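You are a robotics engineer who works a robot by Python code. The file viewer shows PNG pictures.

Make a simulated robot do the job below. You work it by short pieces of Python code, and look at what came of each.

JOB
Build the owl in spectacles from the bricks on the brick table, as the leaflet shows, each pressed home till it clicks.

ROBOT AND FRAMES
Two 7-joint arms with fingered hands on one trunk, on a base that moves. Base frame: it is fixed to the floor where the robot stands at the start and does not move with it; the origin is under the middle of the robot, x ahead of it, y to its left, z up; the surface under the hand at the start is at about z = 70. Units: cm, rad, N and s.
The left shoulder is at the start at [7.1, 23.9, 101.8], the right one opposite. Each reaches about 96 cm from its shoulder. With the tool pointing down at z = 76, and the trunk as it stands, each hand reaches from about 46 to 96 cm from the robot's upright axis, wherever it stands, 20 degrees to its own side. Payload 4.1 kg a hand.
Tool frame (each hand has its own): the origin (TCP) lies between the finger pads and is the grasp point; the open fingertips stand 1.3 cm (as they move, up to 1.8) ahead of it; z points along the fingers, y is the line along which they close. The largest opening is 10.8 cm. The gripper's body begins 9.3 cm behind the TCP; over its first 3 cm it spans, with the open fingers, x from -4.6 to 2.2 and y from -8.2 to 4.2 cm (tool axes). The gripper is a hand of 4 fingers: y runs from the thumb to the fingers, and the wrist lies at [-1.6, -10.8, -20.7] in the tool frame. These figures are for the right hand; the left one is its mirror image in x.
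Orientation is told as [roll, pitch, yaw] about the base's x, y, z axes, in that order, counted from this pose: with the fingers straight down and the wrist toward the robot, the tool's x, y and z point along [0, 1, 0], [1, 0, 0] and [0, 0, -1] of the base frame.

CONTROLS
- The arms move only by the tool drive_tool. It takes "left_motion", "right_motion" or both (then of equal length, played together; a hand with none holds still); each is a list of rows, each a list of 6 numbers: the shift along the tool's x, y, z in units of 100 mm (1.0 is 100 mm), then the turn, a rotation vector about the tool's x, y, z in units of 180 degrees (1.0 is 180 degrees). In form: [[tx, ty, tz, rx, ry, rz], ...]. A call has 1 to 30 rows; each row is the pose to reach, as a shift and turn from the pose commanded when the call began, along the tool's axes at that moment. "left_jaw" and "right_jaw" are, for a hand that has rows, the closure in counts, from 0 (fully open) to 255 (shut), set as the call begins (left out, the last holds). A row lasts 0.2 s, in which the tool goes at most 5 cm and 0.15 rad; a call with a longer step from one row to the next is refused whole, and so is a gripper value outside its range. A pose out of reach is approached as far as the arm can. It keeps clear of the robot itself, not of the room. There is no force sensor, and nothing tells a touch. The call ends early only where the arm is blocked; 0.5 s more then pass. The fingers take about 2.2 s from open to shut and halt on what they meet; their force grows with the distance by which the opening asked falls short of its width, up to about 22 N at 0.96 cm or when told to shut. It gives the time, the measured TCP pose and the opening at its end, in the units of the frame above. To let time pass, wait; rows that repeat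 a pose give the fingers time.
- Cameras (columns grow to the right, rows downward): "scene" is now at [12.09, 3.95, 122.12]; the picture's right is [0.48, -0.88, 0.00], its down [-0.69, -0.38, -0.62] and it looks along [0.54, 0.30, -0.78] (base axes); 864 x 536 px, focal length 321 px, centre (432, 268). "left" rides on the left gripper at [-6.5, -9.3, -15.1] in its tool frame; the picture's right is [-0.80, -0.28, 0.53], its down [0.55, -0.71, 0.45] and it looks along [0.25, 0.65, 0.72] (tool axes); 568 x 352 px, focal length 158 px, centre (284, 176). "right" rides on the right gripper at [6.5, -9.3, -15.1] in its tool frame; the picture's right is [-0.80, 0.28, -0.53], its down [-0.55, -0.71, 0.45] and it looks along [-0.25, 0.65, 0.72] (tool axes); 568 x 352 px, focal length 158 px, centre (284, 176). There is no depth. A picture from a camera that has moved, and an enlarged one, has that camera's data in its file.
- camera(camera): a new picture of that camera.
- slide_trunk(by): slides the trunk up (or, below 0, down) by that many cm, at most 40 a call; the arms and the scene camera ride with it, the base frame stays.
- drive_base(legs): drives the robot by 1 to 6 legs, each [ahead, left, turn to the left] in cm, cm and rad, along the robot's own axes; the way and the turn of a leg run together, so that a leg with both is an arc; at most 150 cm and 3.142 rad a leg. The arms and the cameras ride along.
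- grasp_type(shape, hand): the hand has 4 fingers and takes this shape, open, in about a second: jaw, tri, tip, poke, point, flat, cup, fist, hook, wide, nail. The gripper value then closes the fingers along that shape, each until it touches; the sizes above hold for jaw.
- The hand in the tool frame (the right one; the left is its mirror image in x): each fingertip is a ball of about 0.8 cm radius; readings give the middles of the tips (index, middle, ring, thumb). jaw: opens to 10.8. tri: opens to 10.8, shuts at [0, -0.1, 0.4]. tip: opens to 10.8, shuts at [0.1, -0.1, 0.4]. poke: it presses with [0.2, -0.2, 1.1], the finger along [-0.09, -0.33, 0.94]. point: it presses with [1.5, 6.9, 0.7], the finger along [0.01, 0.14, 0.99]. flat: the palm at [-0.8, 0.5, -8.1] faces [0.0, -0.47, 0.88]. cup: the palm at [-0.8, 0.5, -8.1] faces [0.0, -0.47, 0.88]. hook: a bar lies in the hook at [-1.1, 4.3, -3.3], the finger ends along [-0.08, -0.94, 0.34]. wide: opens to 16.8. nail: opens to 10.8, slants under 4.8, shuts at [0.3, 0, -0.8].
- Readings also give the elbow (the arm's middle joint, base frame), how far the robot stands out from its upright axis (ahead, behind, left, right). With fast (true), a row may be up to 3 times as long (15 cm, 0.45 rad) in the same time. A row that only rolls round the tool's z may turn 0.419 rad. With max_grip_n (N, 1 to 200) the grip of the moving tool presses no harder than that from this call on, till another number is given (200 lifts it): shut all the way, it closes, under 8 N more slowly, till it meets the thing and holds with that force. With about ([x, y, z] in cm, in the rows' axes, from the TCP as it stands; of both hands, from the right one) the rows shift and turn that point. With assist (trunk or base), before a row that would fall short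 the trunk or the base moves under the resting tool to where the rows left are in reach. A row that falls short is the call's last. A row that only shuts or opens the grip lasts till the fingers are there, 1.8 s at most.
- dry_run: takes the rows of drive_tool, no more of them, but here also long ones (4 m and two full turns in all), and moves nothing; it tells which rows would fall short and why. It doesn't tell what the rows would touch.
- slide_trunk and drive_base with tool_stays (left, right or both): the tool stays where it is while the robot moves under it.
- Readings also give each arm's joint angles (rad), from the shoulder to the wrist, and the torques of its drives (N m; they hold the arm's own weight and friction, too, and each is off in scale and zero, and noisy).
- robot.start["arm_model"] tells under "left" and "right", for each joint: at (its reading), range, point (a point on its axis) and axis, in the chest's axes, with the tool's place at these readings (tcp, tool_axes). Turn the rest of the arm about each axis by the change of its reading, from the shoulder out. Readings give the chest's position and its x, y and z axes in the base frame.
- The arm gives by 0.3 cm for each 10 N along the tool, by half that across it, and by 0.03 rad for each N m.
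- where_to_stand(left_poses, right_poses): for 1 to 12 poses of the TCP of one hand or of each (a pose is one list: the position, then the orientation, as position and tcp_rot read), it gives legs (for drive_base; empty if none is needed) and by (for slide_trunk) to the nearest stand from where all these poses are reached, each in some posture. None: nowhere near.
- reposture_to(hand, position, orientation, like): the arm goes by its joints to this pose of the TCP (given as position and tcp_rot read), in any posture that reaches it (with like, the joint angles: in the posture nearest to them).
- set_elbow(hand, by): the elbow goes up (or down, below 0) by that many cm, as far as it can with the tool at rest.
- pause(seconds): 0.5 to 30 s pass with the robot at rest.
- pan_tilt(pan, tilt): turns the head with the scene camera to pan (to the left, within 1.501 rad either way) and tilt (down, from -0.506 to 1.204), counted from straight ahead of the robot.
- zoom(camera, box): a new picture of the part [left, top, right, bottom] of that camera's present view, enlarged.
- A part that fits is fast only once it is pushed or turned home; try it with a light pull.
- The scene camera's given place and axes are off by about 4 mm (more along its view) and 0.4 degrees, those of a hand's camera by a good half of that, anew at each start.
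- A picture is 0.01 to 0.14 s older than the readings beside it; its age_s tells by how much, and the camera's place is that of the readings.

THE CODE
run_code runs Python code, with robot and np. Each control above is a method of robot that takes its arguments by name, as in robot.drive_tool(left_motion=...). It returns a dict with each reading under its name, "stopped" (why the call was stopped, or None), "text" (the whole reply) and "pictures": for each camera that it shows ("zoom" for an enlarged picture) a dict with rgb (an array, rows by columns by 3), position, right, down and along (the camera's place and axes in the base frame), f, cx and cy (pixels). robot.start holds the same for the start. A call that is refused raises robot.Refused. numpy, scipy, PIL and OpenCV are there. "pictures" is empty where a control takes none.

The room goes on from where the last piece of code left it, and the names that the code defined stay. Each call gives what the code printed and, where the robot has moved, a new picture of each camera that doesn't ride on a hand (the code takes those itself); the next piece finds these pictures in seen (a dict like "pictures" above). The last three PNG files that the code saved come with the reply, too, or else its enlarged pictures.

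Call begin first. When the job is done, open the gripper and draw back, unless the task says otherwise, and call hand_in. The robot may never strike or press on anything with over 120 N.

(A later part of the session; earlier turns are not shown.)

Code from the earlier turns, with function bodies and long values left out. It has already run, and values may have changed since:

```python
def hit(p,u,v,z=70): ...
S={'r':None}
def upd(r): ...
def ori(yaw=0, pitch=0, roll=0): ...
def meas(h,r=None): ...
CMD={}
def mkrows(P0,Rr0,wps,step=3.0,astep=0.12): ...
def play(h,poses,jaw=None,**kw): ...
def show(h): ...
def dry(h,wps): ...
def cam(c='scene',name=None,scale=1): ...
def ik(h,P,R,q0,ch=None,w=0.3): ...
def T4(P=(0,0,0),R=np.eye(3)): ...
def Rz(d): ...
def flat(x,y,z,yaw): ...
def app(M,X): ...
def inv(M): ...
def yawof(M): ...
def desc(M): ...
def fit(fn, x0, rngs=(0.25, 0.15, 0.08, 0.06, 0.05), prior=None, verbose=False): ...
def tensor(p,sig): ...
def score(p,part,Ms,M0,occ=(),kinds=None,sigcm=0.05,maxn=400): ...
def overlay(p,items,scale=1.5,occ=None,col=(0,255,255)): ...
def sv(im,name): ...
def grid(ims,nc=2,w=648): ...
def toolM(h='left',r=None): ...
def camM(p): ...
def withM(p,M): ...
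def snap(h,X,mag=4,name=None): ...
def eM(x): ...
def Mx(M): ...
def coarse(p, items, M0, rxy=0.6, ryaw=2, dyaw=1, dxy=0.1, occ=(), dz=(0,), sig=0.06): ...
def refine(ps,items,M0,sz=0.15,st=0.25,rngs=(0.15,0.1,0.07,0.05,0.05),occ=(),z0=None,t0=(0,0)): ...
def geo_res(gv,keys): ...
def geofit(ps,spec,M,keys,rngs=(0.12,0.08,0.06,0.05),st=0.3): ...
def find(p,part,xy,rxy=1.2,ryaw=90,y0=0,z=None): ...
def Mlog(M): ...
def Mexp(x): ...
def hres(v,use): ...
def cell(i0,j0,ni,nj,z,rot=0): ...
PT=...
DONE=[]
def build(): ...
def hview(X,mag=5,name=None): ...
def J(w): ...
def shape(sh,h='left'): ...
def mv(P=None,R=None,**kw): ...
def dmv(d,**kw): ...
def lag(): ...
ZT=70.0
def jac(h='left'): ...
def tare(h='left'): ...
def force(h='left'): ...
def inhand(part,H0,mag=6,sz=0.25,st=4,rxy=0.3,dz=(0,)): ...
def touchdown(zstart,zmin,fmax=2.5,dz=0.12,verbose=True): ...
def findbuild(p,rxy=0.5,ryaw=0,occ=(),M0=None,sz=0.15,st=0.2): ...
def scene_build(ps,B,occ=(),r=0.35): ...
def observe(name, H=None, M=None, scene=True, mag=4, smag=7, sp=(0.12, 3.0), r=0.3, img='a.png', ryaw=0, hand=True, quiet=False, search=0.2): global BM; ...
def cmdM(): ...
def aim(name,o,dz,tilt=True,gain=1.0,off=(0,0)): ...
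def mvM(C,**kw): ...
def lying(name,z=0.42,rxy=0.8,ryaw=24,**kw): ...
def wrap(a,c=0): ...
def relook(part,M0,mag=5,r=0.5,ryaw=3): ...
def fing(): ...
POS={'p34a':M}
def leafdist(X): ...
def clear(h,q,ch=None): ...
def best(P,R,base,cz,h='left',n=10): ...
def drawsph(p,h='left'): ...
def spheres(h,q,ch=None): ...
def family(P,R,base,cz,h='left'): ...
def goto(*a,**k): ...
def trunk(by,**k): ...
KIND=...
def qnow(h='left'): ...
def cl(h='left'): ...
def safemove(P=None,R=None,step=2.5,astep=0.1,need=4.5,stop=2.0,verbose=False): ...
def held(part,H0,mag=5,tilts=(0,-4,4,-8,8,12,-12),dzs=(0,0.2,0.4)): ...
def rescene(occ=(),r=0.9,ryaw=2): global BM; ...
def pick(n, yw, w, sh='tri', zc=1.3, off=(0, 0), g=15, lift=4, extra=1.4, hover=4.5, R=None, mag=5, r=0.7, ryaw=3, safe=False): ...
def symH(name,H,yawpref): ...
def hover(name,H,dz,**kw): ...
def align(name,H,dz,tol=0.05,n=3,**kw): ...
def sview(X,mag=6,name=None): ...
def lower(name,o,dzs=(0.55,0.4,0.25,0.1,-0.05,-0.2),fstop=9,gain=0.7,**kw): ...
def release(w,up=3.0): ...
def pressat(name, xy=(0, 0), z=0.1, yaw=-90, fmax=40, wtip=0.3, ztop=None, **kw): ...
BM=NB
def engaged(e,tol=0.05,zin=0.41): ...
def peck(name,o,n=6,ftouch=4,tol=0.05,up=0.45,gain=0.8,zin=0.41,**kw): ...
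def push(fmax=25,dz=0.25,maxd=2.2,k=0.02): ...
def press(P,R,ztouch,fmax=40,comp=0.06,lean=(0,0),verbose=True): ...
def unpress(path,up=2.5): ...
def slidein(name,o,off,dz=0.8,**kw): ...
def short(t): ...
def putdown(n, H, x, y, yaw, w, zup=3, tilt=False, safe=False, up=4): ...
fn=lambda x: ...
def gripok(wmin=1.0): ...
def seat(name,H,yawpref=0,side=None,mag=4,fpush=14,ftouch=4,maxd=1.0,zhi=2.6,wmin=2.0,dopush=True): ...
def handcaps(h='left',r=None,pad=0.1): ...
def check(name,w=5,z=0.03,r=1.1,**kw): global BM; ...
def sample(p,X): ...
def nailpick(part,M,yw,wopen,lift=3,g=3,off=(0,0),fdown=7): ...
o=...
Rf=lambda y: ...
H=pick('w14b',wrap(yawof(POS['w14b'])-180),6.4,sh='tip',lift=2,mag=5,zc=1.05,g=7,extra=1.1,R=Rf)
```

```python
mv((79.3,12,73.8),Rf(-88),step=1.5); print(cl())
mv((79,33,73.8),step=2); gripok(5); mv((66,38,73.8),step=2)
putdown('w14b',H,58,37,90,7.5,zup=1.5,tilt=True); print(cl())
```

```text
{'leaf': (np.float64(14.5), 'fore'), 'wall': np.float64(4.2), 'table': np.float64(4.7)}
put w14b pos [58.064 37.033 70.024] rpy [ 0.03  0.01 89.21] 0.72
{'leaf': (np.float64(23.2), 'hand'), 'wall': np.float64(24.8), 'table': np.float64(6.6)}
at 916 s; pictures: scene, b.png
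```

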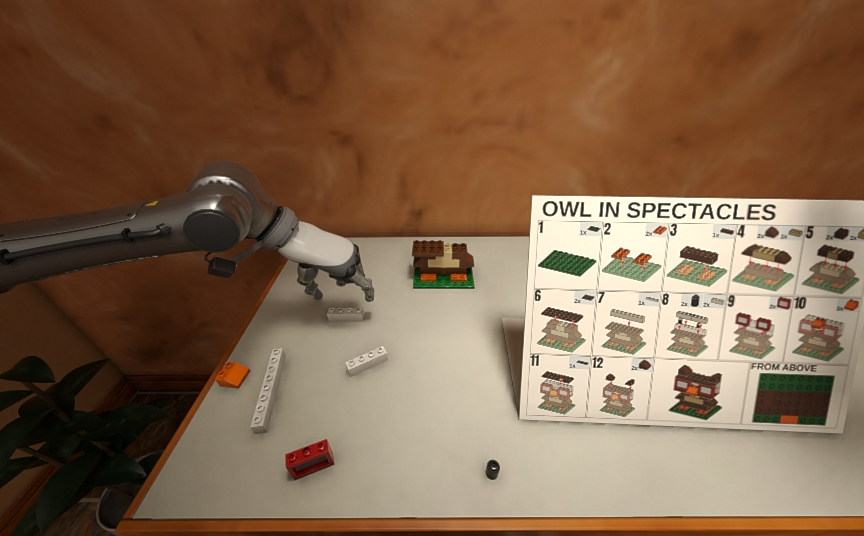

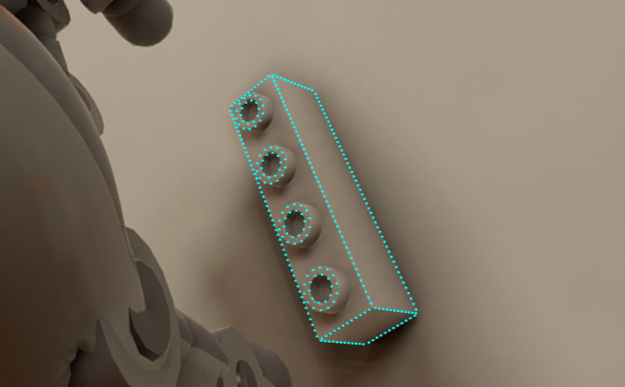

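```python
def builddist(h,q):
    sp=spheres(h,q); X=app(inv(BM),np.array([s_[1] for s_ in sp])); r=np.array([s_[2] for s_ in sp])
    top=max(m[2,3]+p_.h for p_,m in build())+0.45
    d=np.linalg.norm(np.maximum(np.abs(X-[0,-0.8,top/2])-[6.4,2.4,top/2],0),axis=1)-r
    return round(d.min(),1)
def safemove(P=None,R=None,step=2.5,astep=0.1,need=4.5,stop=1.8,verbose=False):
    P0,R0_=CMD['left']; P=P0 if P is None else np.array(P,float); R=R0_ if R is None else R; worst=[99,99]
    for Pi,Ri in mkrows(P0,R0_,[(P,R)],step,astep):
        for k in range(4):
            qp,err=ik('left',Pi,Ri,qnow(),w=1.0); c=clear('left',qp)
            if c['leaf'][0]<need and c['leaf'][1] in ('upper','elbow','fore') and qnow()[2]>-2.25: upd(robot.set_elbow(hand='left',by=3))
            else: break
        if c['leaf'][0]<stop or c['wall']<stop or err>0.7: raise Exception('would be too close or out of reach: %s at %s err %.1f'%(c,Pi.round(1),err))
        r=play('left',[(Pi,Ri)]); c=cl()
        if r.get('stopped'): raise Exception('stopped')
        worst=[min(worst[0],c['leaf'][0]),min(worst[1],c['wall'])]
        if verbose: print(Pi.round(1),c,qnow().round(2))
        if c['leaf'][0]<stop-0.6 or c['wall']<stop-0.6: raise Exception('too close %s'%c)
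    print('safemove ok: least leaflet %.1f wall %.1f'%tuple(worst),'q',qnow().round(2)); return True
mv((54,40,86),ori(-75),step=3)
trunk(130-S['r']['chest position'][2]); show('left')
goto(2,-10); goto(20.5,-19); print(cl(),cl('right')); show('left')
robot.pan_tilt(pan=0.0,tilt=1.1)
safemove((74,-12,105),ori(-60),step=4.5)
safemove((78,-16,82),ori(-45,0,10),step=3,need=6)
```

```text
left T [ 53.58  39.77 124.03] rpy [  0.2   0.1 -74.7] w 7.55 elbow [ 31.  77. 140.] q [ 1.37  1.42 -0.93  2.23  2.   -1.07 -0.15]
base T [  2.24  -10.647  -0.002]
base T [ 20.363 -18.793  -0.002]
{'leaf': (np.float64(36.4), 'upper'), 'wall': np.float64(9.6), 'table': np.float64(54.0)} {'leaf': (np.float64(43.5), 'upper'), 'wall': np.float64(22.9), 'table': np.float64(55.7)}
left T [ 71.84  -0.38 124.17] rpy [  0.4   0.1 -74.5] w 7.55 elbow [ 48.  37. 140.] q [ 1.37  1.42 -0.93  2.23  2.   -1.07 -0.15]
safemove ok: least leaflet 23.3 wall 8.9 q [ 1.12  1.02 -1.22  2.28  1.05 -0.94  0.54]
safemove ok: least leaflet 6.0 wall 6.0 q [ 0.92  0.65 -1.58  1.82  0.25 -0.89  1.01]
at 942 s; pictures: scene
```

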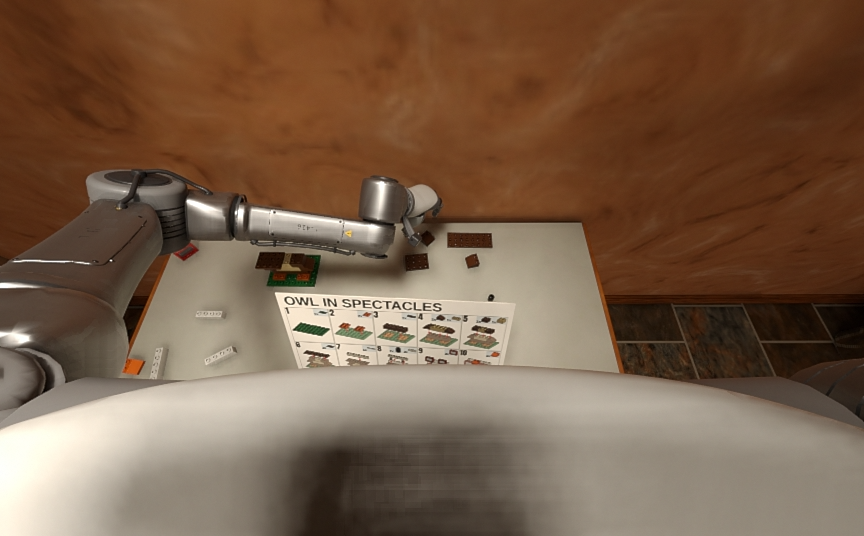

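```python
Rf=lambda y:ori(y,0,10)
mv(jaw=J(4.4),hold=3); safemove((80.6,-17.2,76),Rf(-43),need=7); upd(robot.set_elbow(hand='left',by=3)); print(cl(),qnow().round(2))
H=pick('slc',yawof(POS['slc']),3.2,sh='tip',off=(0,0.55),lift=3,mag=6,zc=1.05,g=8,extra=1.2,R=Rf,safe=True); print(cl())
```

```text
safemove ok: least leaflet 7.4 wall 3.2 q [ 1.14  0.52 -1.97  1.55  0.13 -0.66  1.47]
{'leaf': (np.float64(9.6), 'fore'), 'wall': np.float64(3.1), 'table': np.float64(7.2)} [ 1.23  0.49 -2.11  1.54  0.08 -0.62  1.66]
safemove ok: least leaflet 10.2 wall 2.5 q [ 1.23  0.49 -2.1   1.52  0.08 -0.6   1.65]
found pos [ 80.596 -17.312  69.99 ] rpy [ -0.02   0.02 -43.69] 0.79 {'leaf': (np.float64(10.2), 'fore'), 'wall': np.float64(2.5), 'table': np.float64(7.0)}
shut w 2.95 idx [-0.04  2.16  0.42] th [ 0.07 -2.34  0.22] [-1.2  1.   3.2]
H pos [-0.744  0.088  1.188] rpy [170.     0.06  89.94] 0.81
lifted w 2.84 idx [-0.04  2.16  0.42] th [ 0.07 -2.34  0.22] H pos [-0.744  0.07   1.215] rpy [170.06   0.58  89.85] 0.86
{'leaf': (np.float64(9.6), 'fore'), 'wall': np.float64(2.8), 'table': np.float64(5.5)}
at 956 s; pictures: scene, a.png
```

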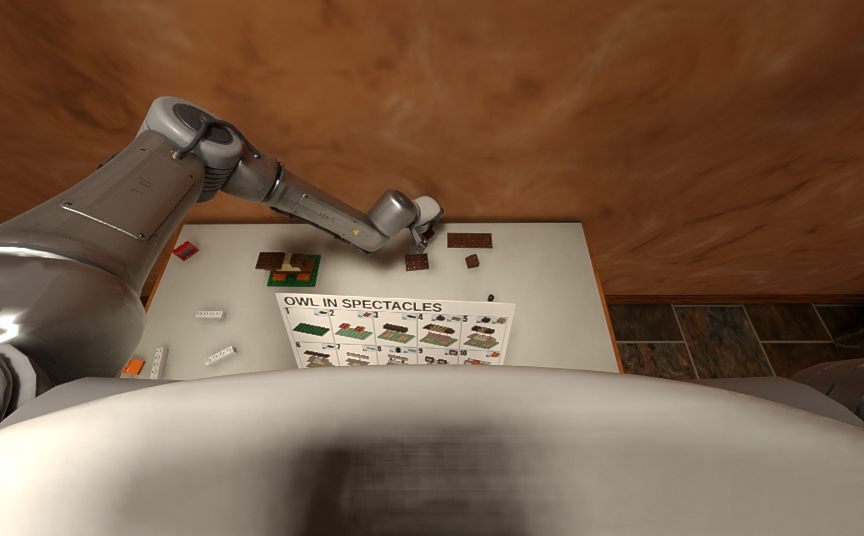

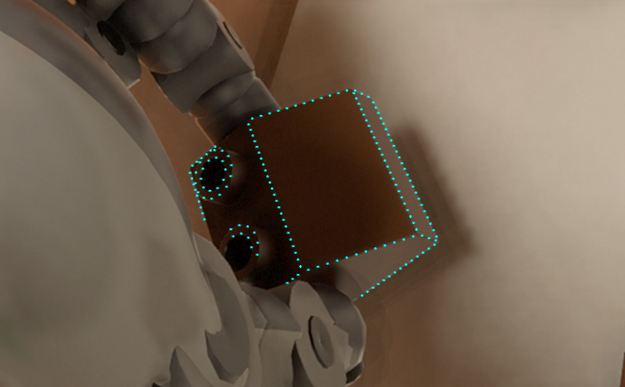

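```python
def frontlane(z=74.5,yw=-80):
    safemove((70,3,z),ori(yw),need=3); gripok(0.8); safemove((61.5,9,z),need=3); print('build',builddist('left',qnow())); safemove((59.5,22,z),need=3); gripok(0.8)
safemove((76,-8,74.6),ori(-65),need=4); frontlane()
putdown('slc',H,58,27,-20,4.6,zup=2,tilt=True,safe=True); print(cl(),qnow().round(2))
```

```text
safemove ok: least leaflet 7.8 wall 3.6 q [ 1.08  0.76 -2.    1.49 -0.22 -0.03  1.48]
safemove ok: least leaflet 4.3 wall 7.8 q [ 0.96  0.99 -1.93  1.53 -0.34  0.25  1.22]
Traceback (most recent call last):
  File "code95", line 4, in <module>
    safemove((76,-8,74.6),ori(-65),need=4); frontlane()
                                            ~~~~~~~~~^^
  File "code95", line 3, in frontlane
    safemove((70,3,z),ori(yw),need=3); gripok(0.8); safemove((61.5,9,z),need=3); print('build',builddist('left',qnow())); safemove((59.5,22,z),need=3); gripok(0.8)
                                       ~~~~~~^^^^^
  File "code81", line 9, in gripok
    if S['r']['left_width']<wmin: raise Exception('grip lost: '+fing())
                                  ^^^^^^^^^^^^^^^^^^^^^^^^^^^^^^^^^^^^^
Exception: grip lost: w 0.00 idx [-0.2   0.43  0.45] th [-0.12 -0.66  0.35]
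at 965 s; pictures: scene
```

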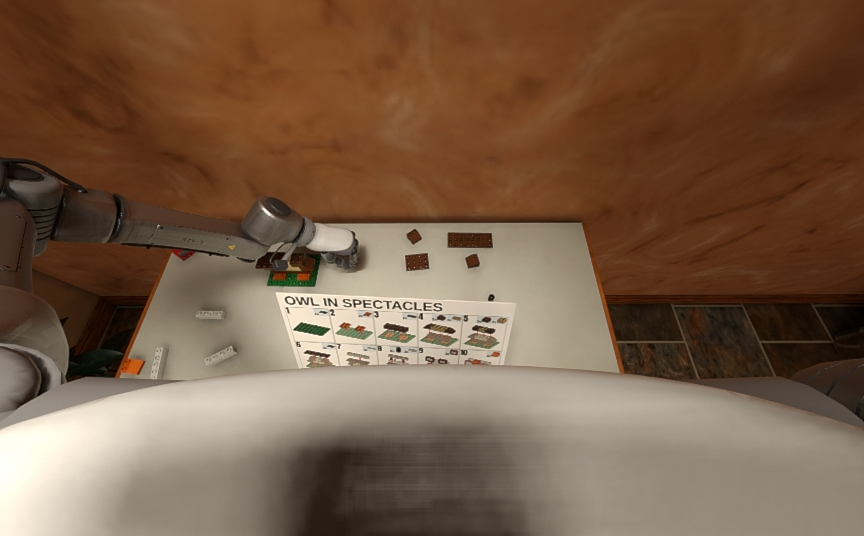

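```python
mv(jaw=J(4.4),hold=2); safemove((77,-10,77),ori(-65),need=4)
ps=cam('scene'); c=hit(ps,414,236,71.3); print(c)
p=hview(c,5); M,info=find(p,PT['sl'],c[:2],1.4,180); print(desc(M),info['good']); POS['slc']=flat(M[0,3],M[1,3],ZT,yawof(M))
sv(overlay(p,[(PT['sl'],M)],1.1),'a.png')
```

```text
safemove ok: least leaflet 4.8 wall 5.9 q [ 1.17  0.74 -2.06  1.53 -0.16 -0.06  1.51]
[ 81.674 -13.725  71.3  ]
pos [ 81.269 -13.573  69.869] rpy [ -0.     0.02 -52.8 ] 0.8141431636574261
at 971 s; pictures: scene, a.png
```

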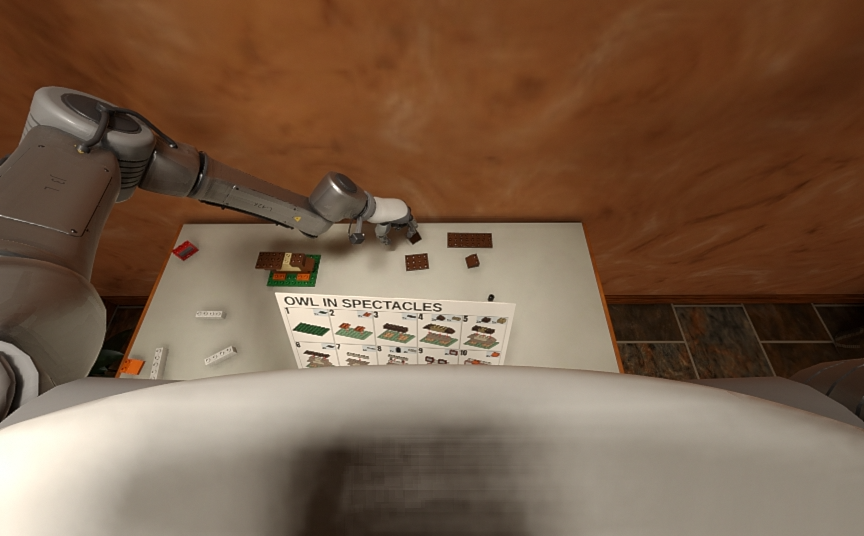

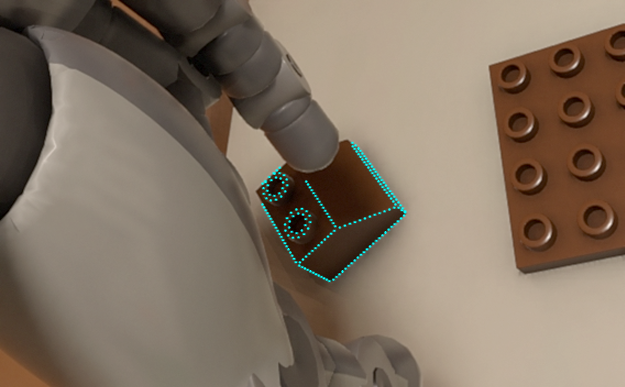

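```python
Rf=lambda y:ori(y,0,10)
H=pick('slc',yawof(POS['slc']),3.2,sh='tip',off=(0,0.5),lift=1.1,mag=6,zc=1.2,g=6,extra=1.2,R=Rf,safe=True); print(cl())
P0=CMD['left'][0].copy()
for k,(d,R_) in enumerate([((-0.3,1.5,0),Rf(-54)),((-0.8,3,0),ori(-57,0,8)),((-1.5,5,0),ori(-61,0,6)),((-2.5,7,0),ori(-65,0,4)),((-3.5,9,0),ori(-69,0,2)),((-5,11,0),ori(-73,0,0))]):
    play('left',[(P0+d,R_)]); H,Mw,p,info=held(PT['sl'],H,6,tilts=(0,),dzs=(0,)); print(k,fing(),desc(H),round(info['good'],2)); gripok(2)
print(cl())
```

```text
safemove ok: least leaflet 9.6 wall 2.3 q [ 1.23  0.58 -2.13  1.48 -0.11 -0.39  1.66]
found pos [ 81.178 -13.586  69.953] rpy [ -0.01   0.   -53.  ] 0.8 {'leaf': (np.float64(10.9), 'hand'), 'wall': np.float64(2.3), 'table': np.float64(7.1)}
shut w 2.84 idx [-0.04  2.    0.42] th [ 0.1  -2.3   0.26] [-0.8  0.8  2.6]
H pos [-0.778  0.025  1.513] rpy [169.9    0.03  90.42] 0.8
lifted w 2.87 idx [-0.04  2.    0.42] th [ 0.1  -2.3   0.26] H pos [-0.802  0.005  1.477] rpy [169.25  -0.28  90.39] 0.83
{'leaf': (np.float64(10.7), 'hand'), 'wall': np.float64(2.5), 'table': np.float64(3.8)}
0 w 2.87 idx [-0.04  2.    0.42] th [ 0.1  -2.3   0.26] pos [-0.806 -0.008  1.457] rpy [169.48  -0.4   90.3 ] 0.79
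1 w 2.87 idx [-0.04  2.    0.42] th [ 0.1  -2.3   0.26] pos [-0.808 -0.036  1.426] rpy [169.78  -0.61  90.16] 0.86
2 w 2.87 idx [-0.04  2.    0.42] th [ 0.1  -2.3   0.26] pos [-0.815 -0.057  1.395] rpy [169.8   -0.68  90.17] 0.9
3 w 2.87 idx [-0.04  2.    0.42] th [ 0.1  -2.3   0.26] pos [-0.812 -0.056  1.397] rpy [169.82  -0.7   90.19] 0.93
4 w 2.87 idx [-0.04  2.    0.42] th [ 0.1  -2.3   0.26] pos [-0.81  -0.055  1.399] rpy [169.86  -0.74  90.19] 0.93
5 w 2.87 idx [-0.04  2.    0.42] th [ 0.1  -2.3   0.26] pos [-0.806 -0.048  1.415] rpy [169.84  -0.77  90.19] 0.93
{'leaf': (np.float64(9.5), 'hand'), 'wall': np.float64(6.1), 'table': np.float64(3.7)}
at 983 s; pictures: scene, a.png
```

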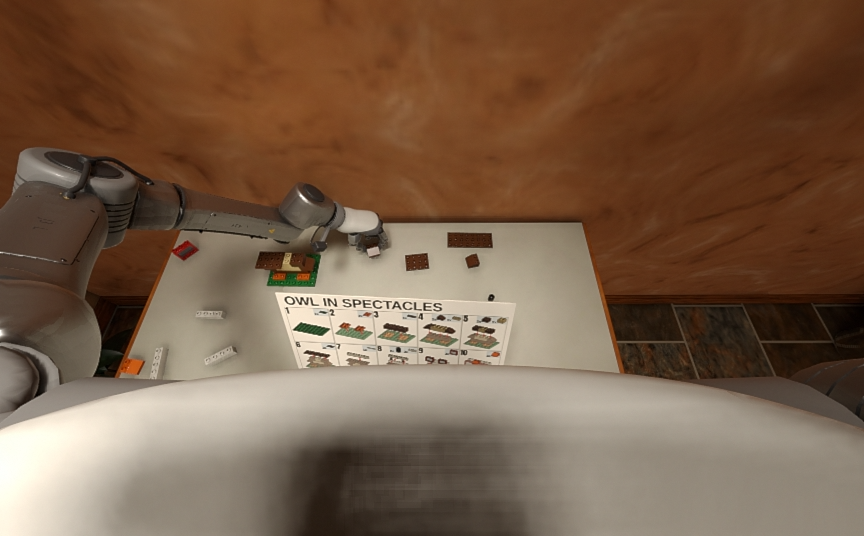

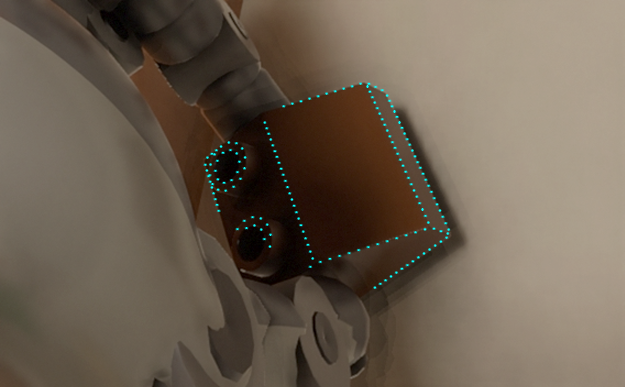

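```python
def frontlane(z=73.0,yw=-80,step=2.0):
    safemove((69.5,3,z),ori(yw),need=3,step=step); gripok(0.8); safemove((61.5,8.5,z),need=3,step=step); gripok(0.8); print('build',builddist('left',qnow())); safemove((59.5,22,z),need=3,step=step); gripok(0.8)
frontlane()
putdown('slc',H,58,27,-30,4.6,zup=1.5,tilt=True,safe=True); print(cl(),qnow().round(2))
```

```text
safemove ok: least leaflet 3.9 wall 7.7 q [ 0.9   0.98 -1.87  1.49 -0.44  0.27  1.27]
safemove ok: least leaflet 3.1 wall 14.1 q [ 0.73  1.16 -1.8   1.66 -0.48  0.22  1.15]
build 4.5
safemove ok: least leaflet 3.3 wall 20.5 q [ 0.52  1.31 -1.6   1.5  -0.37  0.51  0.88]
safemove ok: least leaflet 10.0 wall 22.9 q [-0.26  1.21 -0.75  1.78 -0.18 -0.2   0.9 ]
put slc pos [57.934 26.694 69.933] rpy [ -0.01   0.   -30.62] 0.85
{'leaf': (np.float64(13.3), 'hand'), 'wall': np.float64(25.4), 'table': np.float64(6.3)} [-0.26  1.26 -0.74  1.84 -0.16 -0.23  0.92]
at 1011 s; pictures: scene, b.png
```

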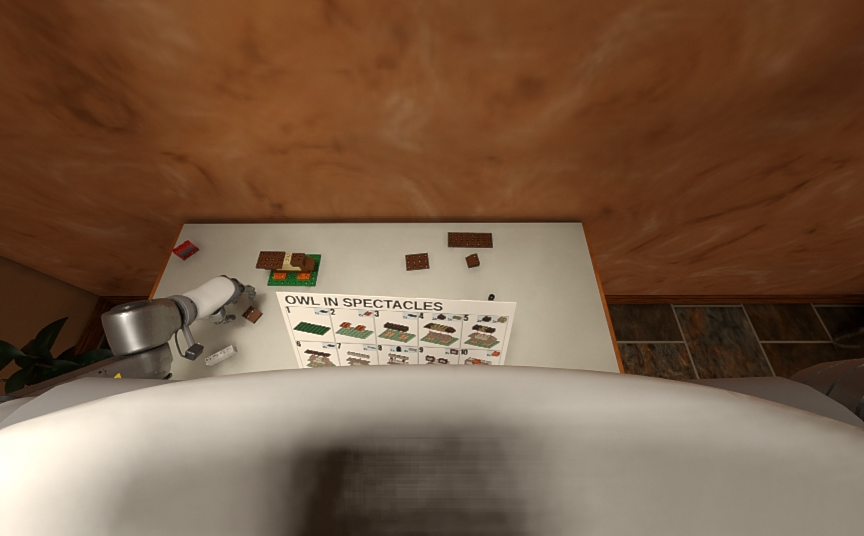

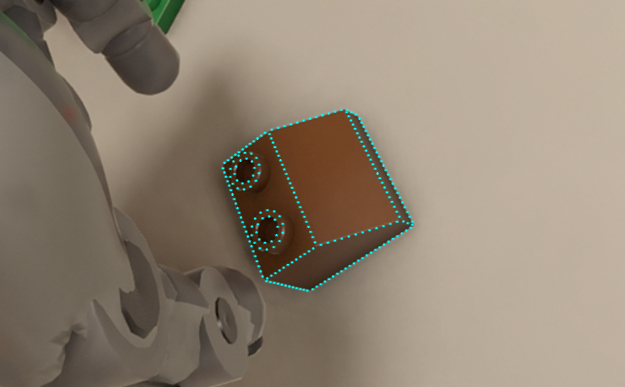

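```python
safemove((60,22,86),ori(-60),step=3); safemove((72,8,88),ori(-75),step=3,need=6); safemove((77,-26,84),ori(-90,0,14),step=3,need=6)
def dragstart(n,yw,off,roll=0,f=3.5,mag=3.5):
    part=PT[KIND[n]]; M=POS[n]; y0=yawof(M); R=ori(yw,0,roll); c=app(M,(off[0],off[1],1.51))
    mv(jaw=J(1.62),hold=4,max_grip_n=5); safemove(c-0.38*R[:,2]+[0,0,3.5],R,need=5)
    M,info,p=relook(part,M,mag=mag,r=0.7); print(desc(M),round(info['good'],2),cl()); sv(overlay(p,[(part,M)],1.1),'a.png')
    assert info['good']>0.6
    yw+=wrap(yawof(M)-y0); R=ori(yw,0,roll); c=app(M,(off[0],off[1],1.51)); c[2]=71.51; P=c-0.38*R[:,2]; e=lag()
    mv(P+[0,0,1.2]-0.6*e*[1,1,0],R,step=1.2); z=touchdown(P[2]+0.55,P[2]-0.5,fmax=f,dz=0.12,verbose=False); print('down',z-P[2],force().round(1),fing(),cl())
    return inv(toolM())@flat(M[0,3],M[1,3],ZT,yawof(M))
H=dragstart('p38',yawof(POS['p38']),(0,-0.8),roll=14)
```

```text
safemove ok: least leaflet 10.3 wall 22.8 q [ 0.73  1.63 -1.77  1.96 -0.09  0.21  0.96]
safemove ok: least leaflet 9.4 wall 10.8 q [ 1.27  1.25 -2.09  1.77 -0.3   0.3   1.34]
safemove ok: least leaflet 8.5 wall 8.4 q [ 1.45  0.46 -2.16  1.55 -0.18 -0.11  1.42]
safemove ok: least leaflet 10.1 wall 5.8 q [ 1.25  0.28 -2.1   1.16 -0.16  0.04  1.3 ]
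pos [ 80.252 -29.469  70.033] rpy [  0.05  -0.02 -91.2 ] 0.73 {'leaf': (np.float64(12.4), 'hand'), 'wall': np.float64(5.8), 'table': np.float64(6.4)}
down -0.05000000000002558 [-0.4  1.5  6. ] w 1.62 idx [-0.1   1.52  0.56] th [-0.05 -1.6   0.35] {'leaf': (np.float64(12.2), 'hand'), 'wall': np.float64(5.9), 'table': np.float64(3.0)}
at 1039 s; pictures: scene, a.png
```

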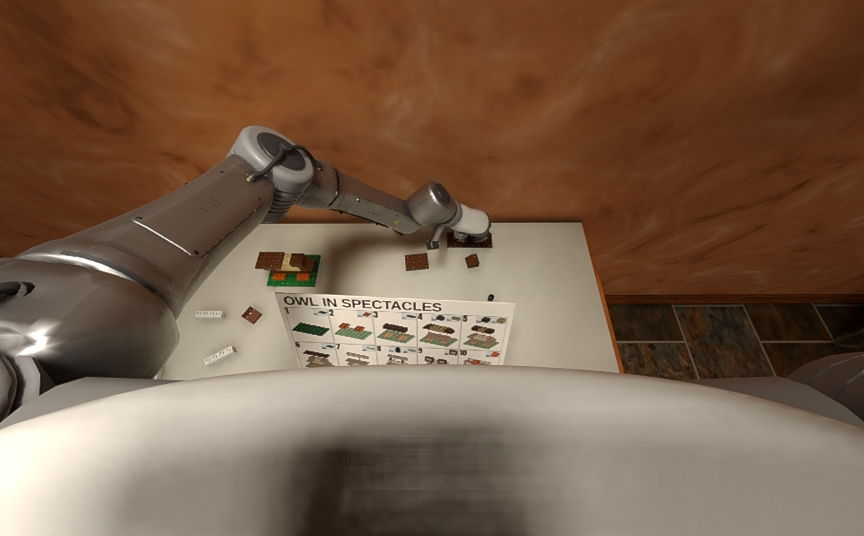

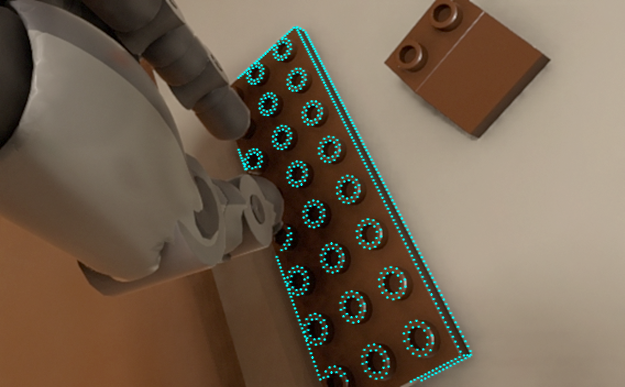

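```python
def drag(n,H,x,y,dyaw=0,step=2.0,mag=3.5):
    part=PT[KIND[n]]; P0,R0_=CMD['left']; zc=meas('left')[0][2]; R=Rz(dyaw)@R0_; N=max(1,int(np.ceil(max(np.hypot(x-P0[0],y-P0[1])/8,abs(dyaw)/20))))
    for k in range(1,N+1):
        Pk=np.r_[P0[:2]+(np.array([x,y])-P0[:2])*k/N,CMD['left'][0][2]]
        safemove(Pk,Rz(dyaw*k/N)@R0_,step=step,need=3.5); l=lag()
        Mw=toolM()@H; M,info,p=relook(part,Mw,mag=mag,r=0.4,ryaw=3); print('  plate',M[:2,3].round(2),round(yawof(M),1),'slip',(M[:2,3]-Mw[:2,3]).round(2),round(info['good'],2),'lag',l.round(2),'z',round(meas('left')[0][2]-zc,2),'build',builddist('left',qnow()))
        POS[n]=flat(M[0,3],M[1,3],ZT,yawof(M))
        if info['good']<0.55: sv(overlay(p,[(part,M)],1.1),'a.png'); raise Exception('plate lost')
        H=inv(toolM())@POS[n]
        if abs(l[2]-0.1)>0.1: dmv((0,0,0.5*(l[2]-0.1)))
    sv(overlay(p,[(part,M)],1.1),'a.png'); return H
dmv((0,0,0.06)); H=drag('p38',H,79.5,0,dyaw=1)
```

```text
safemove ok: least leaflet 11.9 wall 5.8 q [ 1.12  0.41 -2.01  1.17 -0.22  0.08  1.16]
  plate [ 80.38 -22.28] -91.3 slip [ 0.25 -0.18] 0.71 lag [-0.11 -0.02  0.08] z 0.11 build 17.6
safemove ok: least leaflet 11.4 wall 5.9 q [ 1.04  0.56 -1.93  1.22 -0.37  0.15  1.17]
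  plate [ 80.48 -14.8 ] -90.6 slip [0.09 0.07] 0.71 lag [-0.11  0.02  0.19] z 0.22 build 12.0
safemove ok: least leaflet 11.1 wall 5.7 q [ 0.98  0.7  -1.86  1.24 -0.39  0.22  1.08]
  plate [80.59 -7.35] -89.6 slip [0.01 0.06] 0.71 lag [-0.03  0.06  0.19] z 0.22 build 7.7
safemove ok: least leaflet 11.1 wall 5.7 q [ 0.9   0.82 -1.78  1.23 -0.38  0.33  0.96]
  plate [80.38 -0.44] -90.2 slip [-0.03 -0.28] 0.68 lag [-0.21 -0.09  0.26] z 0.29 build 6.0
at 1052 s; pictures: scene, a.png
```

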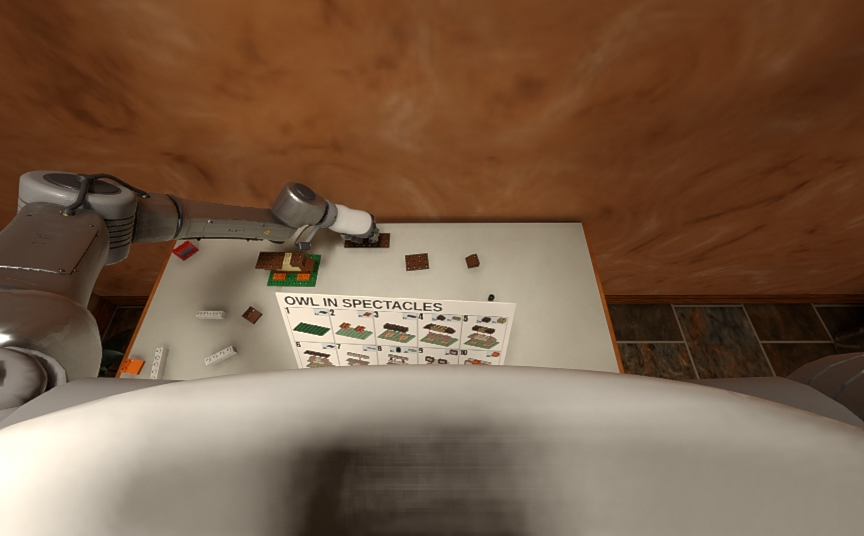

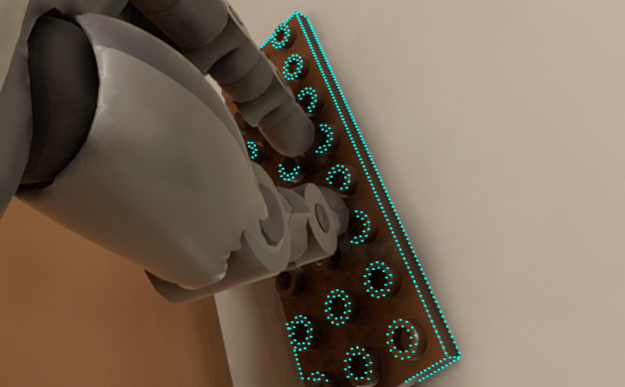

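```python
ZD=meas('left')[0][2]-0.29+0.03
def holdz():
    dz=meas('left')[0][2]-ZD
    if abs(dz)>0.1: dmv((0,0,-0.7*dz))
def follow(n,H,mag=3.5):
    part=PT[KIND[n]]; Mw=toolM()@H; M,info,p=relook(part,Mw,mag=mag,r=0.4,ryaw=3); print('  plate',M[:2,3].round(2),round(yawof(M),1),'slip',(M[:2,3]-Mw[:2,3]).round(2),round(info['good'],2),'z',round(meas('left')[0][2]-ZD,2),'build',builddist('left',qnow()),'wall',cl()['wall'])
    POS[n]=flat(M[0,3],M[1,3],ZT,yawof(M)); sv(overlay(p,[(part,M)],1.1),'a.png')
    if info['good']<0.5: raise Exception('plate lost')
    return inv(toolM())@POS[n]
def drag(n,H,x,y,dyaw=0,step=2.0,mag=3.5):
    P0,R0_=CMD['left']; N=max(1,int(np.ceil(max(np.hypot(x-P0[0],y-P0[1])/8,abs(dyaw)/20))))
    for k in range(1,N+1):
        safemove(np.r_[P0[:2]+(np.array([x,y])-P0[:2])*k/N,CMD['left'][0][2]],Rz(dyaw*k/N)@R0_,step=step,need=3.5); H=follow(n,H,mag); holdz()
    return H
holdz()
for y in (-5,9):
    goto(20.5,y); dmv((0,0,-0.05)); H=follow('p38',H); holdz()
H=drag('p38',H,79,35)
```

```text
base T [20.588 -5.139  0.002]
  plate [80.67 13.52] -89.6 slip [-0.03  0.44] 0.65 z 0.28 build 3.3 wall 5.5
base T [20.229  8.82   0.   ]
  plate [80.7  27.79] -89.7 slip [-0.06  0.05] 0.66 z 0.1 build 3.0 wall 5.7
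safemove ok: least leaflet 26.5 wall 5.6 q [ 0.83  0.92 -1.72  1.2  -0.37  0.44  0.86]
  plate [79.86 35.12] -90.9 slip [ 0.03 -0.29] 0.65 z 0.19 build 6.9 wall 6.1
at 1063 s; pictures: scene, a.png
```

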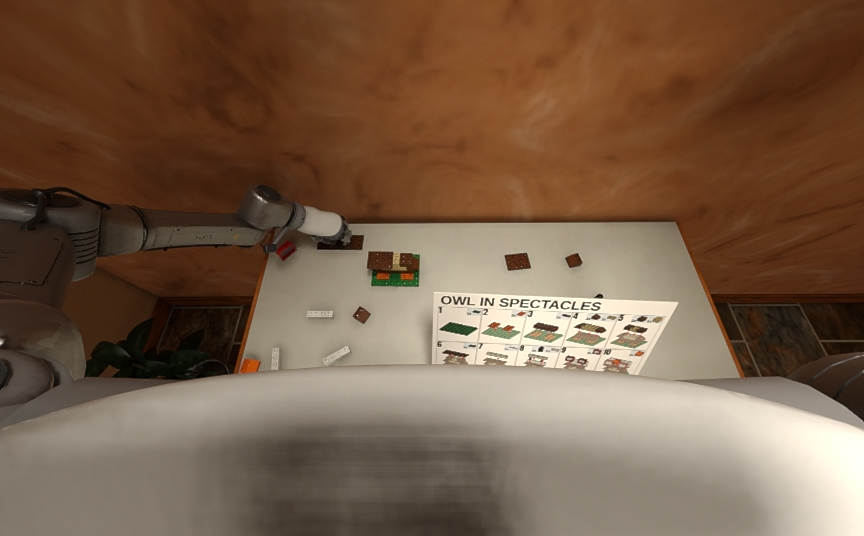

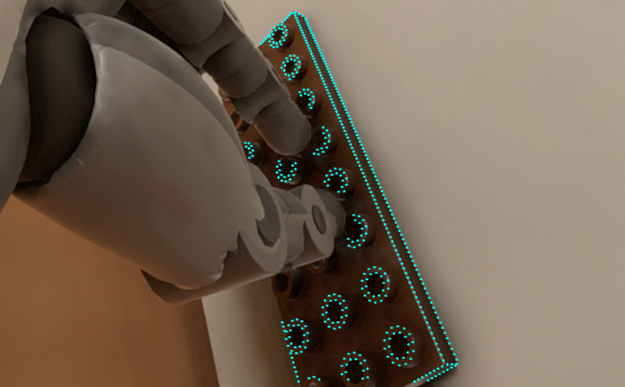

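```python
def retouch(f=2.5):
    tare(); dmv((0,0,0.5),hold=1); print('load was',(-force()).round(1)); z=CMD['left'][0][2]
    z=max(z,meas('left')[0][2]-0.1); touchdown(z+0.1,z-0.9,fmax=f,dz=0.1,verbose=False); return meas('left')[0][2]
ZD=retouch()+0.05; print(ZD,force().round(1))
H=drag('p38',H,68,37.5); H=drag('p38',H,65,45); dmv((0,0,5),step=1)
M,info,p=relook(PT['p38'],POS['p38'],mag=3.2); POS['p38']=flat(M[0,3],M[1,3],ZT,yawof(M)); print(desc(M),info['good'])
```

```text
load was [-2.   0.2  7.7]
72.09999999999998 [-0.5  0.   6. ]
safemove ok: least leaflet 27.4 wall 7.6 q [ 0.76  1.02 -1.7   1.38 -0.41  0.34  0.85]
  plate [74.56 36.18] -89.2 slip [0.09 0.08] 0.66 z -0.15 build 6.6 wall 11.4
safemove ok: least leaflet 26.3 wall 13.1 q [ 0.67  1.11 -1.66  1.52 -0.44  0.27  0.8 ]
  plate [69.11 37.66] -87.7 slip [0.02 0.  ] 0.7 z -0.09 build 8.0 wall 16.7
safemove ok: least leaflet 27.3 wall 17.1 q [ 0.59  1.17 -1.6   1.51 -0.43  0.33  0.73]
  plate [67.75 41.18] -87.7 slip [ 0.08 -0.12] 0.65 z 0.1 build 11.8 wall 17.9
safemove ok: least leaflet 30.4 wall 18.1 q [ 0.52  1.22 -1.54  1.49 -0.4   0.4   0.65]
  plate [66.08 44.88] -86.6 slip [-0.12  0.06] 0.71 z -0.12 build 15.7 wall 19.2
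pos [65.852 45.029 70.036] rpy [  0.08   0.02 -87.21] 0.696671008996005
at 1077 s; pictures: scene, a.png
```

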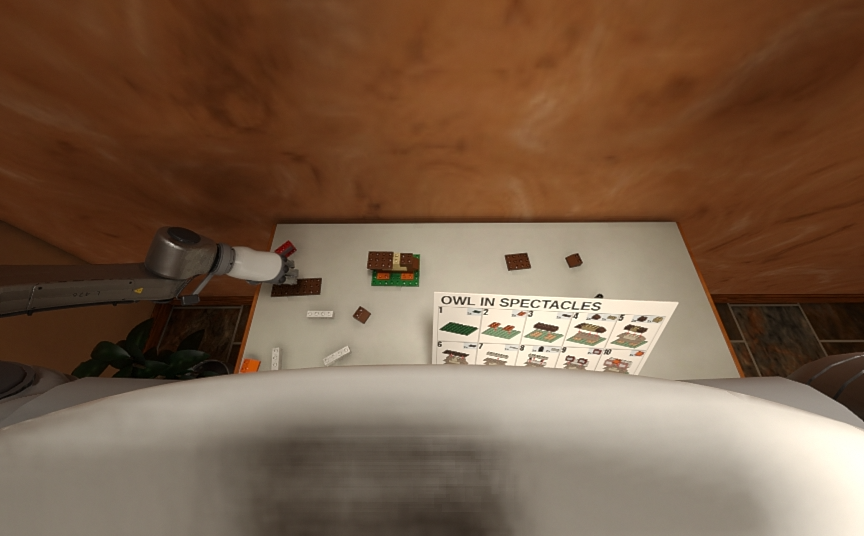

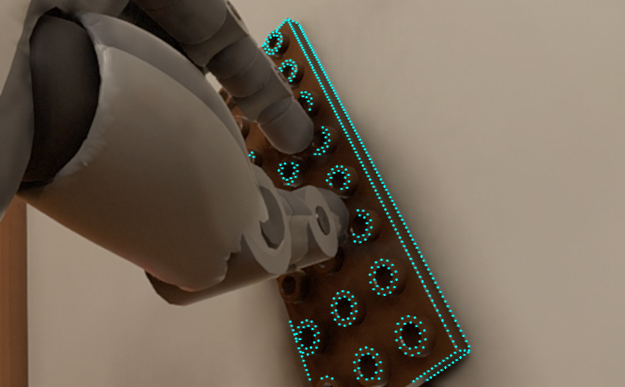

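```python
safemove((68,36,86),ori(-85,0,10),step=3); safemove((73,8,88),ori(-85,0,10),step=3,need=6); safemove((73,-13,80),ori(-84,0,14),step=3,need=6)
H=dragstart('p34b',yawof(POS['p34b']),(0,-0.8),roll=14,mag=5,f=2.5); ZD=meas('left')[0][2]+0.05
H=drag('p34b',H,79.4,-4,dyaw=-6,mag=5); ZD=retouch()+0.03
H=drag('p34b',H,79.4,32,mag=5); H=drag('p34b',H,73.5,33.5,mag=5); dmv((0,0,5),step=1)
M,info,p=relook(PT['p34'],POS['p34b']); POS['p34b']=flat(M[0,3],M[1,3],ZT,yawof(M)); print(desc(M),info['good'])
```

```text
safemove ok: least leaflet 24.8 wall 17.1 q [ 1.05  1.33 -1.92  1.87 -0.57  0.2   1.23]
safemove ok: least leaflet 10.6 wall 11.7 q [ 1.54  0.64 -2.22  1.81 -0.26 -0.18  1.56]
safemove ok: least leaflet 4.0 wall 11.8 q [ 1.5   0.04 -2.26  1.31 -0.06 -0.25  1.68]
safemove ok: least leaflet 3.9 wall 12.2 q [ 1.38 -0.04 -2.28  1.14 -0.04 -0.21  1.63]
pos [ 73.349 -14.522  69.939] rpy [ -0.02   0.   -83.66] 0.8 {'leaf': (np.float64(3.9), 'hand'), 'wall': np.float64(12.4), 'table': np.float64(6.1)}
down 0.06999999999997897 [1.1 0.6 3.3] w 1.68 idx [-0.15  1.51  0.38] th [ 0.02 -1.73  0.33] {'leaf': (np.float64(3.4), 'hand'), 'wall': np.float64(12.9), 'table': np.float64(2.9)}
safemove ok: least leaflet 4.4 wall 9.5 q [ 1.2   0.08 -2.12  1.1   0.12 -0.15  1.14]
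  plate [76.75 -9.3 ] -86.2 slip [ 0.08 -0.08] 0.71 z -0.12 build 8.7 wall 9.5
safemove ok: least leaflet 8.1 wall 5.8 q [ 1.18  0.19 -2.11  1.06  0.09 -0.    1.06]
  plate [80.43 -4.39] -90.1 slip [-0.05 -0.5 ] 0.52 z 0.04 build 7.0 wall 5.8
load was [-0.6  0.3  1. ]
safemove ok: least leaflet 10.9 wall 5.9 q [ 1.13  0.36 -2.04  1.2   0.01 -0.    0.99]
  plate [80.05  2.97] -86.8 slip [-0.11  0.12] 0.5 z -0.03 build 5.4 wall 6.1
safemove ok: least leaflet 12.1 wall 5.8 q [ 1.08  0.52 -2.    1.28 -0.04  0.04  0.93]
  plate [80.14 10.29] -83.2 slip [-0.1   0.12] 0.46 z -0.04 build 3.5 wall 5.8
Traceback (most recent call last):
  File "code103", line 5, in <module>
    H=drag('p34b',H,79.4,32,mag=5); H=drag('p34b',H,73.5,33.5,mag=5); dmv((0,0,5),step=1)
  File "code101", line 14, in drag
    safemove(np.r_[P0[:2]+(np.array([x,y])-P0[:2])*k/N,CMD['left'][0][2]],Rz(dyaw*k/N)@R0_,step=step,need=3.5); H=follow(n,H,mag); holdz()
                                                                                                                  ~~~~~~^^^^^^^^^
  File "code101", line 9, in follow
    if info['good']<0.5: raise Exception('plate lost')
                         ^^^^^^^^^^^^^^^^^^^^^^^^^^^^^
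Exception: plate lost
at 1119 s; pictures: scene, a.png
```

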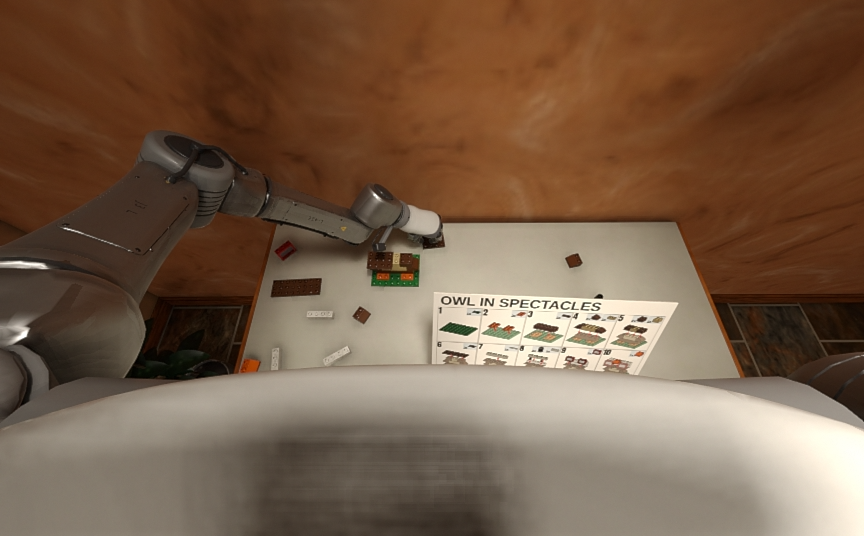

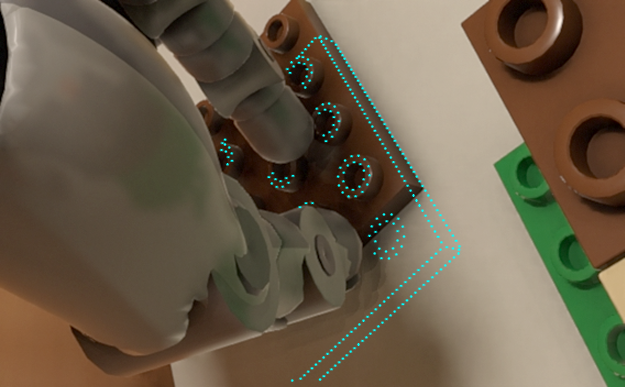

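```python
POS['p34b']=POS['p34b']@T4((1.6,0,0)); dmv((0,0,3),step=1)
H=dragstart('p34b',yawof(POS['p34b']),(0,-0.8),roll=14,mag=5,f=4.5); ZD=meas('left')[0][2]
def holdz():
    dz=meas('left')[0][2]-ZD
    if dz>0.08: dmv((0,0,-0.6*dz))
    elif dz<-0.2: dmv((0,0,0.1))
H=drag('p34b',H,79.4,32,dyaw=-89-yawof(POS['p34b']),mag=5); H=drag('p34b',H,73.5,33.5,mag=5); dmv((0,0,5),step=1)
M,info,p=relook(PT['p34'],POS['p34b']); POS['p34b']=flat(M[0,3],M[1,3],ZT,yawof(M)); print(desc(M),info['good'])
```

```text
safemove ok: least leaflet 12.5 wall 5.6 q [ 1.16  0.52 -2.02  1.41  0.   -0.13  1.03]
pos [80.176  8.779 69.987] rpy [  0.01   0.01 -83.25] 0.8 {'leaf': (np.float64(12.5), 'hand'), 'wall': np.float64(5.6), 'table': np.float64(6.3)}
down -0.17000000000003013 [-0.1  0.4  6. ] w 1.50 idx [-0.07  1.38  0.42] th [-0.02 -1.77  0.33] {'leaf': (np.float64(12.2), 'hand'), 'wall': np.float64(6.0), 'table': np.float64(3.0)}
safemove ok: least leaflet 13.7 wall 5.9 q [ 1.02  0.64 -1.94  1.35 -0.07  0.    0.91]
  plate [80.31 16.22] -84.7 slip [0.09 0.02] 0.79 z 0.04 build 2.8 wall 6.1
safemove ok: least leaflet 19.7 wall 5.9 q [ 0.97  0.77 -1.9   1.33 -0.1   0.15  0.82]
  plate [80.42 24.  ] -85.9 slip [-0.07  0.08] 0.61 z -0.12 build 2.7 wall 5.9
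safemove ok: least leaflet 24.3 wall 5.6 q [ 0.9   0.88 -1.83  1.27 -0.18  0.32  0.77]
  plate [80.45 31.83] -87.4 slip [ 0.12 -0.05] 0.68 z 0.06 build 4.7 wall 5.7
safemove ok: least leaflet 25.6 wall 7.0 q [ 0.82  1.   -1.79  1.45 -0.23  0.23  0.73]
  plate [74.61 33.57] -86.5 slip [ 0.03 -0.01] 0.71 z 0.04 build 4.4 wall 11.3
pos [74.468 33.777 69.948] rpy [  0.01   0.05 -87.18] 0.7505670658669089
at 1138 s; pictures: scene, a.png
```

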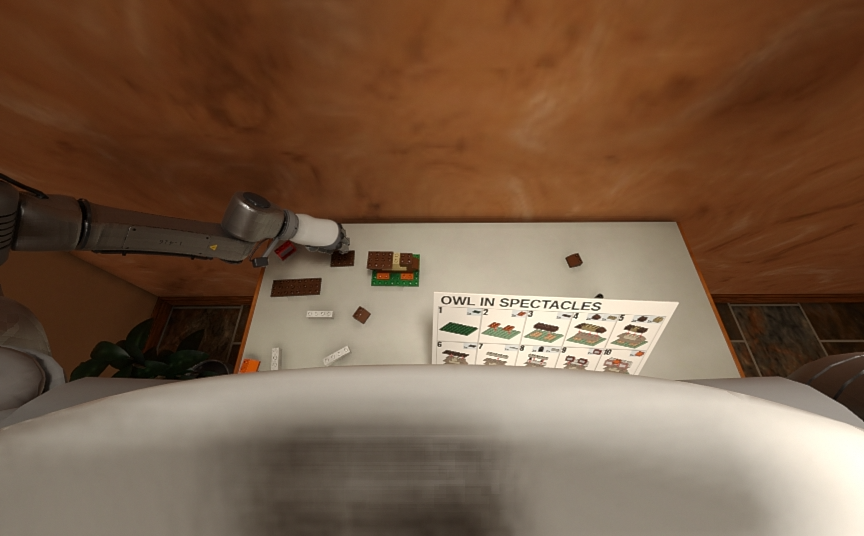

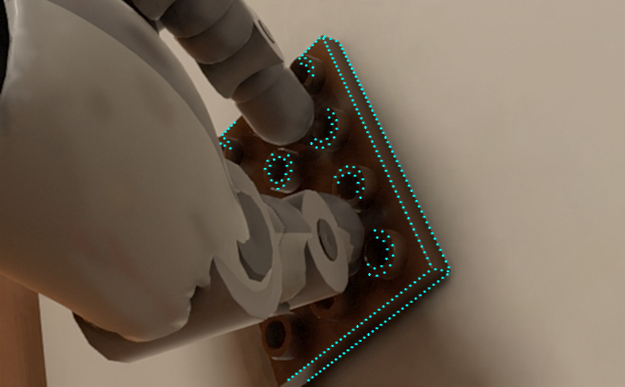

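```python
safemove((70,28,92),ori(-85),step=3); safemove((70,10,106),ori(-85),step=4)
goto(20.5,-19.5); print(cl())
Rf=lambda y:ori(y,0,-12)
safemove((65,-33,95),Rf(-100),step=3,need=6); mv(jaw=J(3.0),hold=2); safemove((62.8,-34.1,76),Rf(-100),step=2.5,need=5)
POS['blkb']=flat(62.45,-34.0,ZT,0)
H=pick('blkb',-100,1.56,sh='tip',lift=1.3,mag=6,zc=1.1,g=4,extra=1.4,R=Rf,safe=True); print(cl())
```

```text
safemove ok: least leaflet 21.8 wall 11.5 q [ 1.52  1.14 -2.3   1.93 -0.18  0.22  1.25]
safemove ok: least leaflet 18.7 wall 12.1 q [ 1.97  0.83 -2.32  2.08  0.02  0.09  1.58]
base T [ 20.856 -18.763   0.   ]
{'leaf': (np.float64(21.8), 'hand'), 'wall': np.float64(13.0), 'table': np.float64(36.7)}
safemove ok: least leaflet 13.0 wall 11.2 q [ 1.77  0.35 -2.22  1.69  0.14  0.3   1.54]
safemove ok: least leaflet 4.4 wall 11.4 q [ 1.37  0.14 -2.27  1.34  0.13  0.26  1.37]
safemove ok: least leaflet 4.0 wall 13.2 q [ 1.37  0.14 -2.27  1.35  0.13  0.25  1.37]
found pos [ 62.446 -33.898  70.   ] rpy [0. 0. 0.] 0.94 {'leaf': (np.float64(4.0), 'hand'), 'wall': np.float64(13.2), 'table': np.float64(6.4)}
shut w 1.09 idx [-0.05  1.31  0.43] th [ 0.01 -1.42  0.3 ] [ 0.2 -0.   1.5]
H pos [0.38  0.077 1.658] rpy [168.46   3.57 -72.99] 0.78
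lifted w 1.09 idx [-0.05  1.38  0.57] th [ 0.01 -1.42  0.3 ] H pos [0.328 0.111 1.639] rpy [169.27  -1.86 -92.84] 0.78
{'leaf': (np.float64(4.1), 'hand'), 'wall': np.float64(12.9), 'table': np.float64(3.3)}
at 1171 s; pictures: scene, a.png
```

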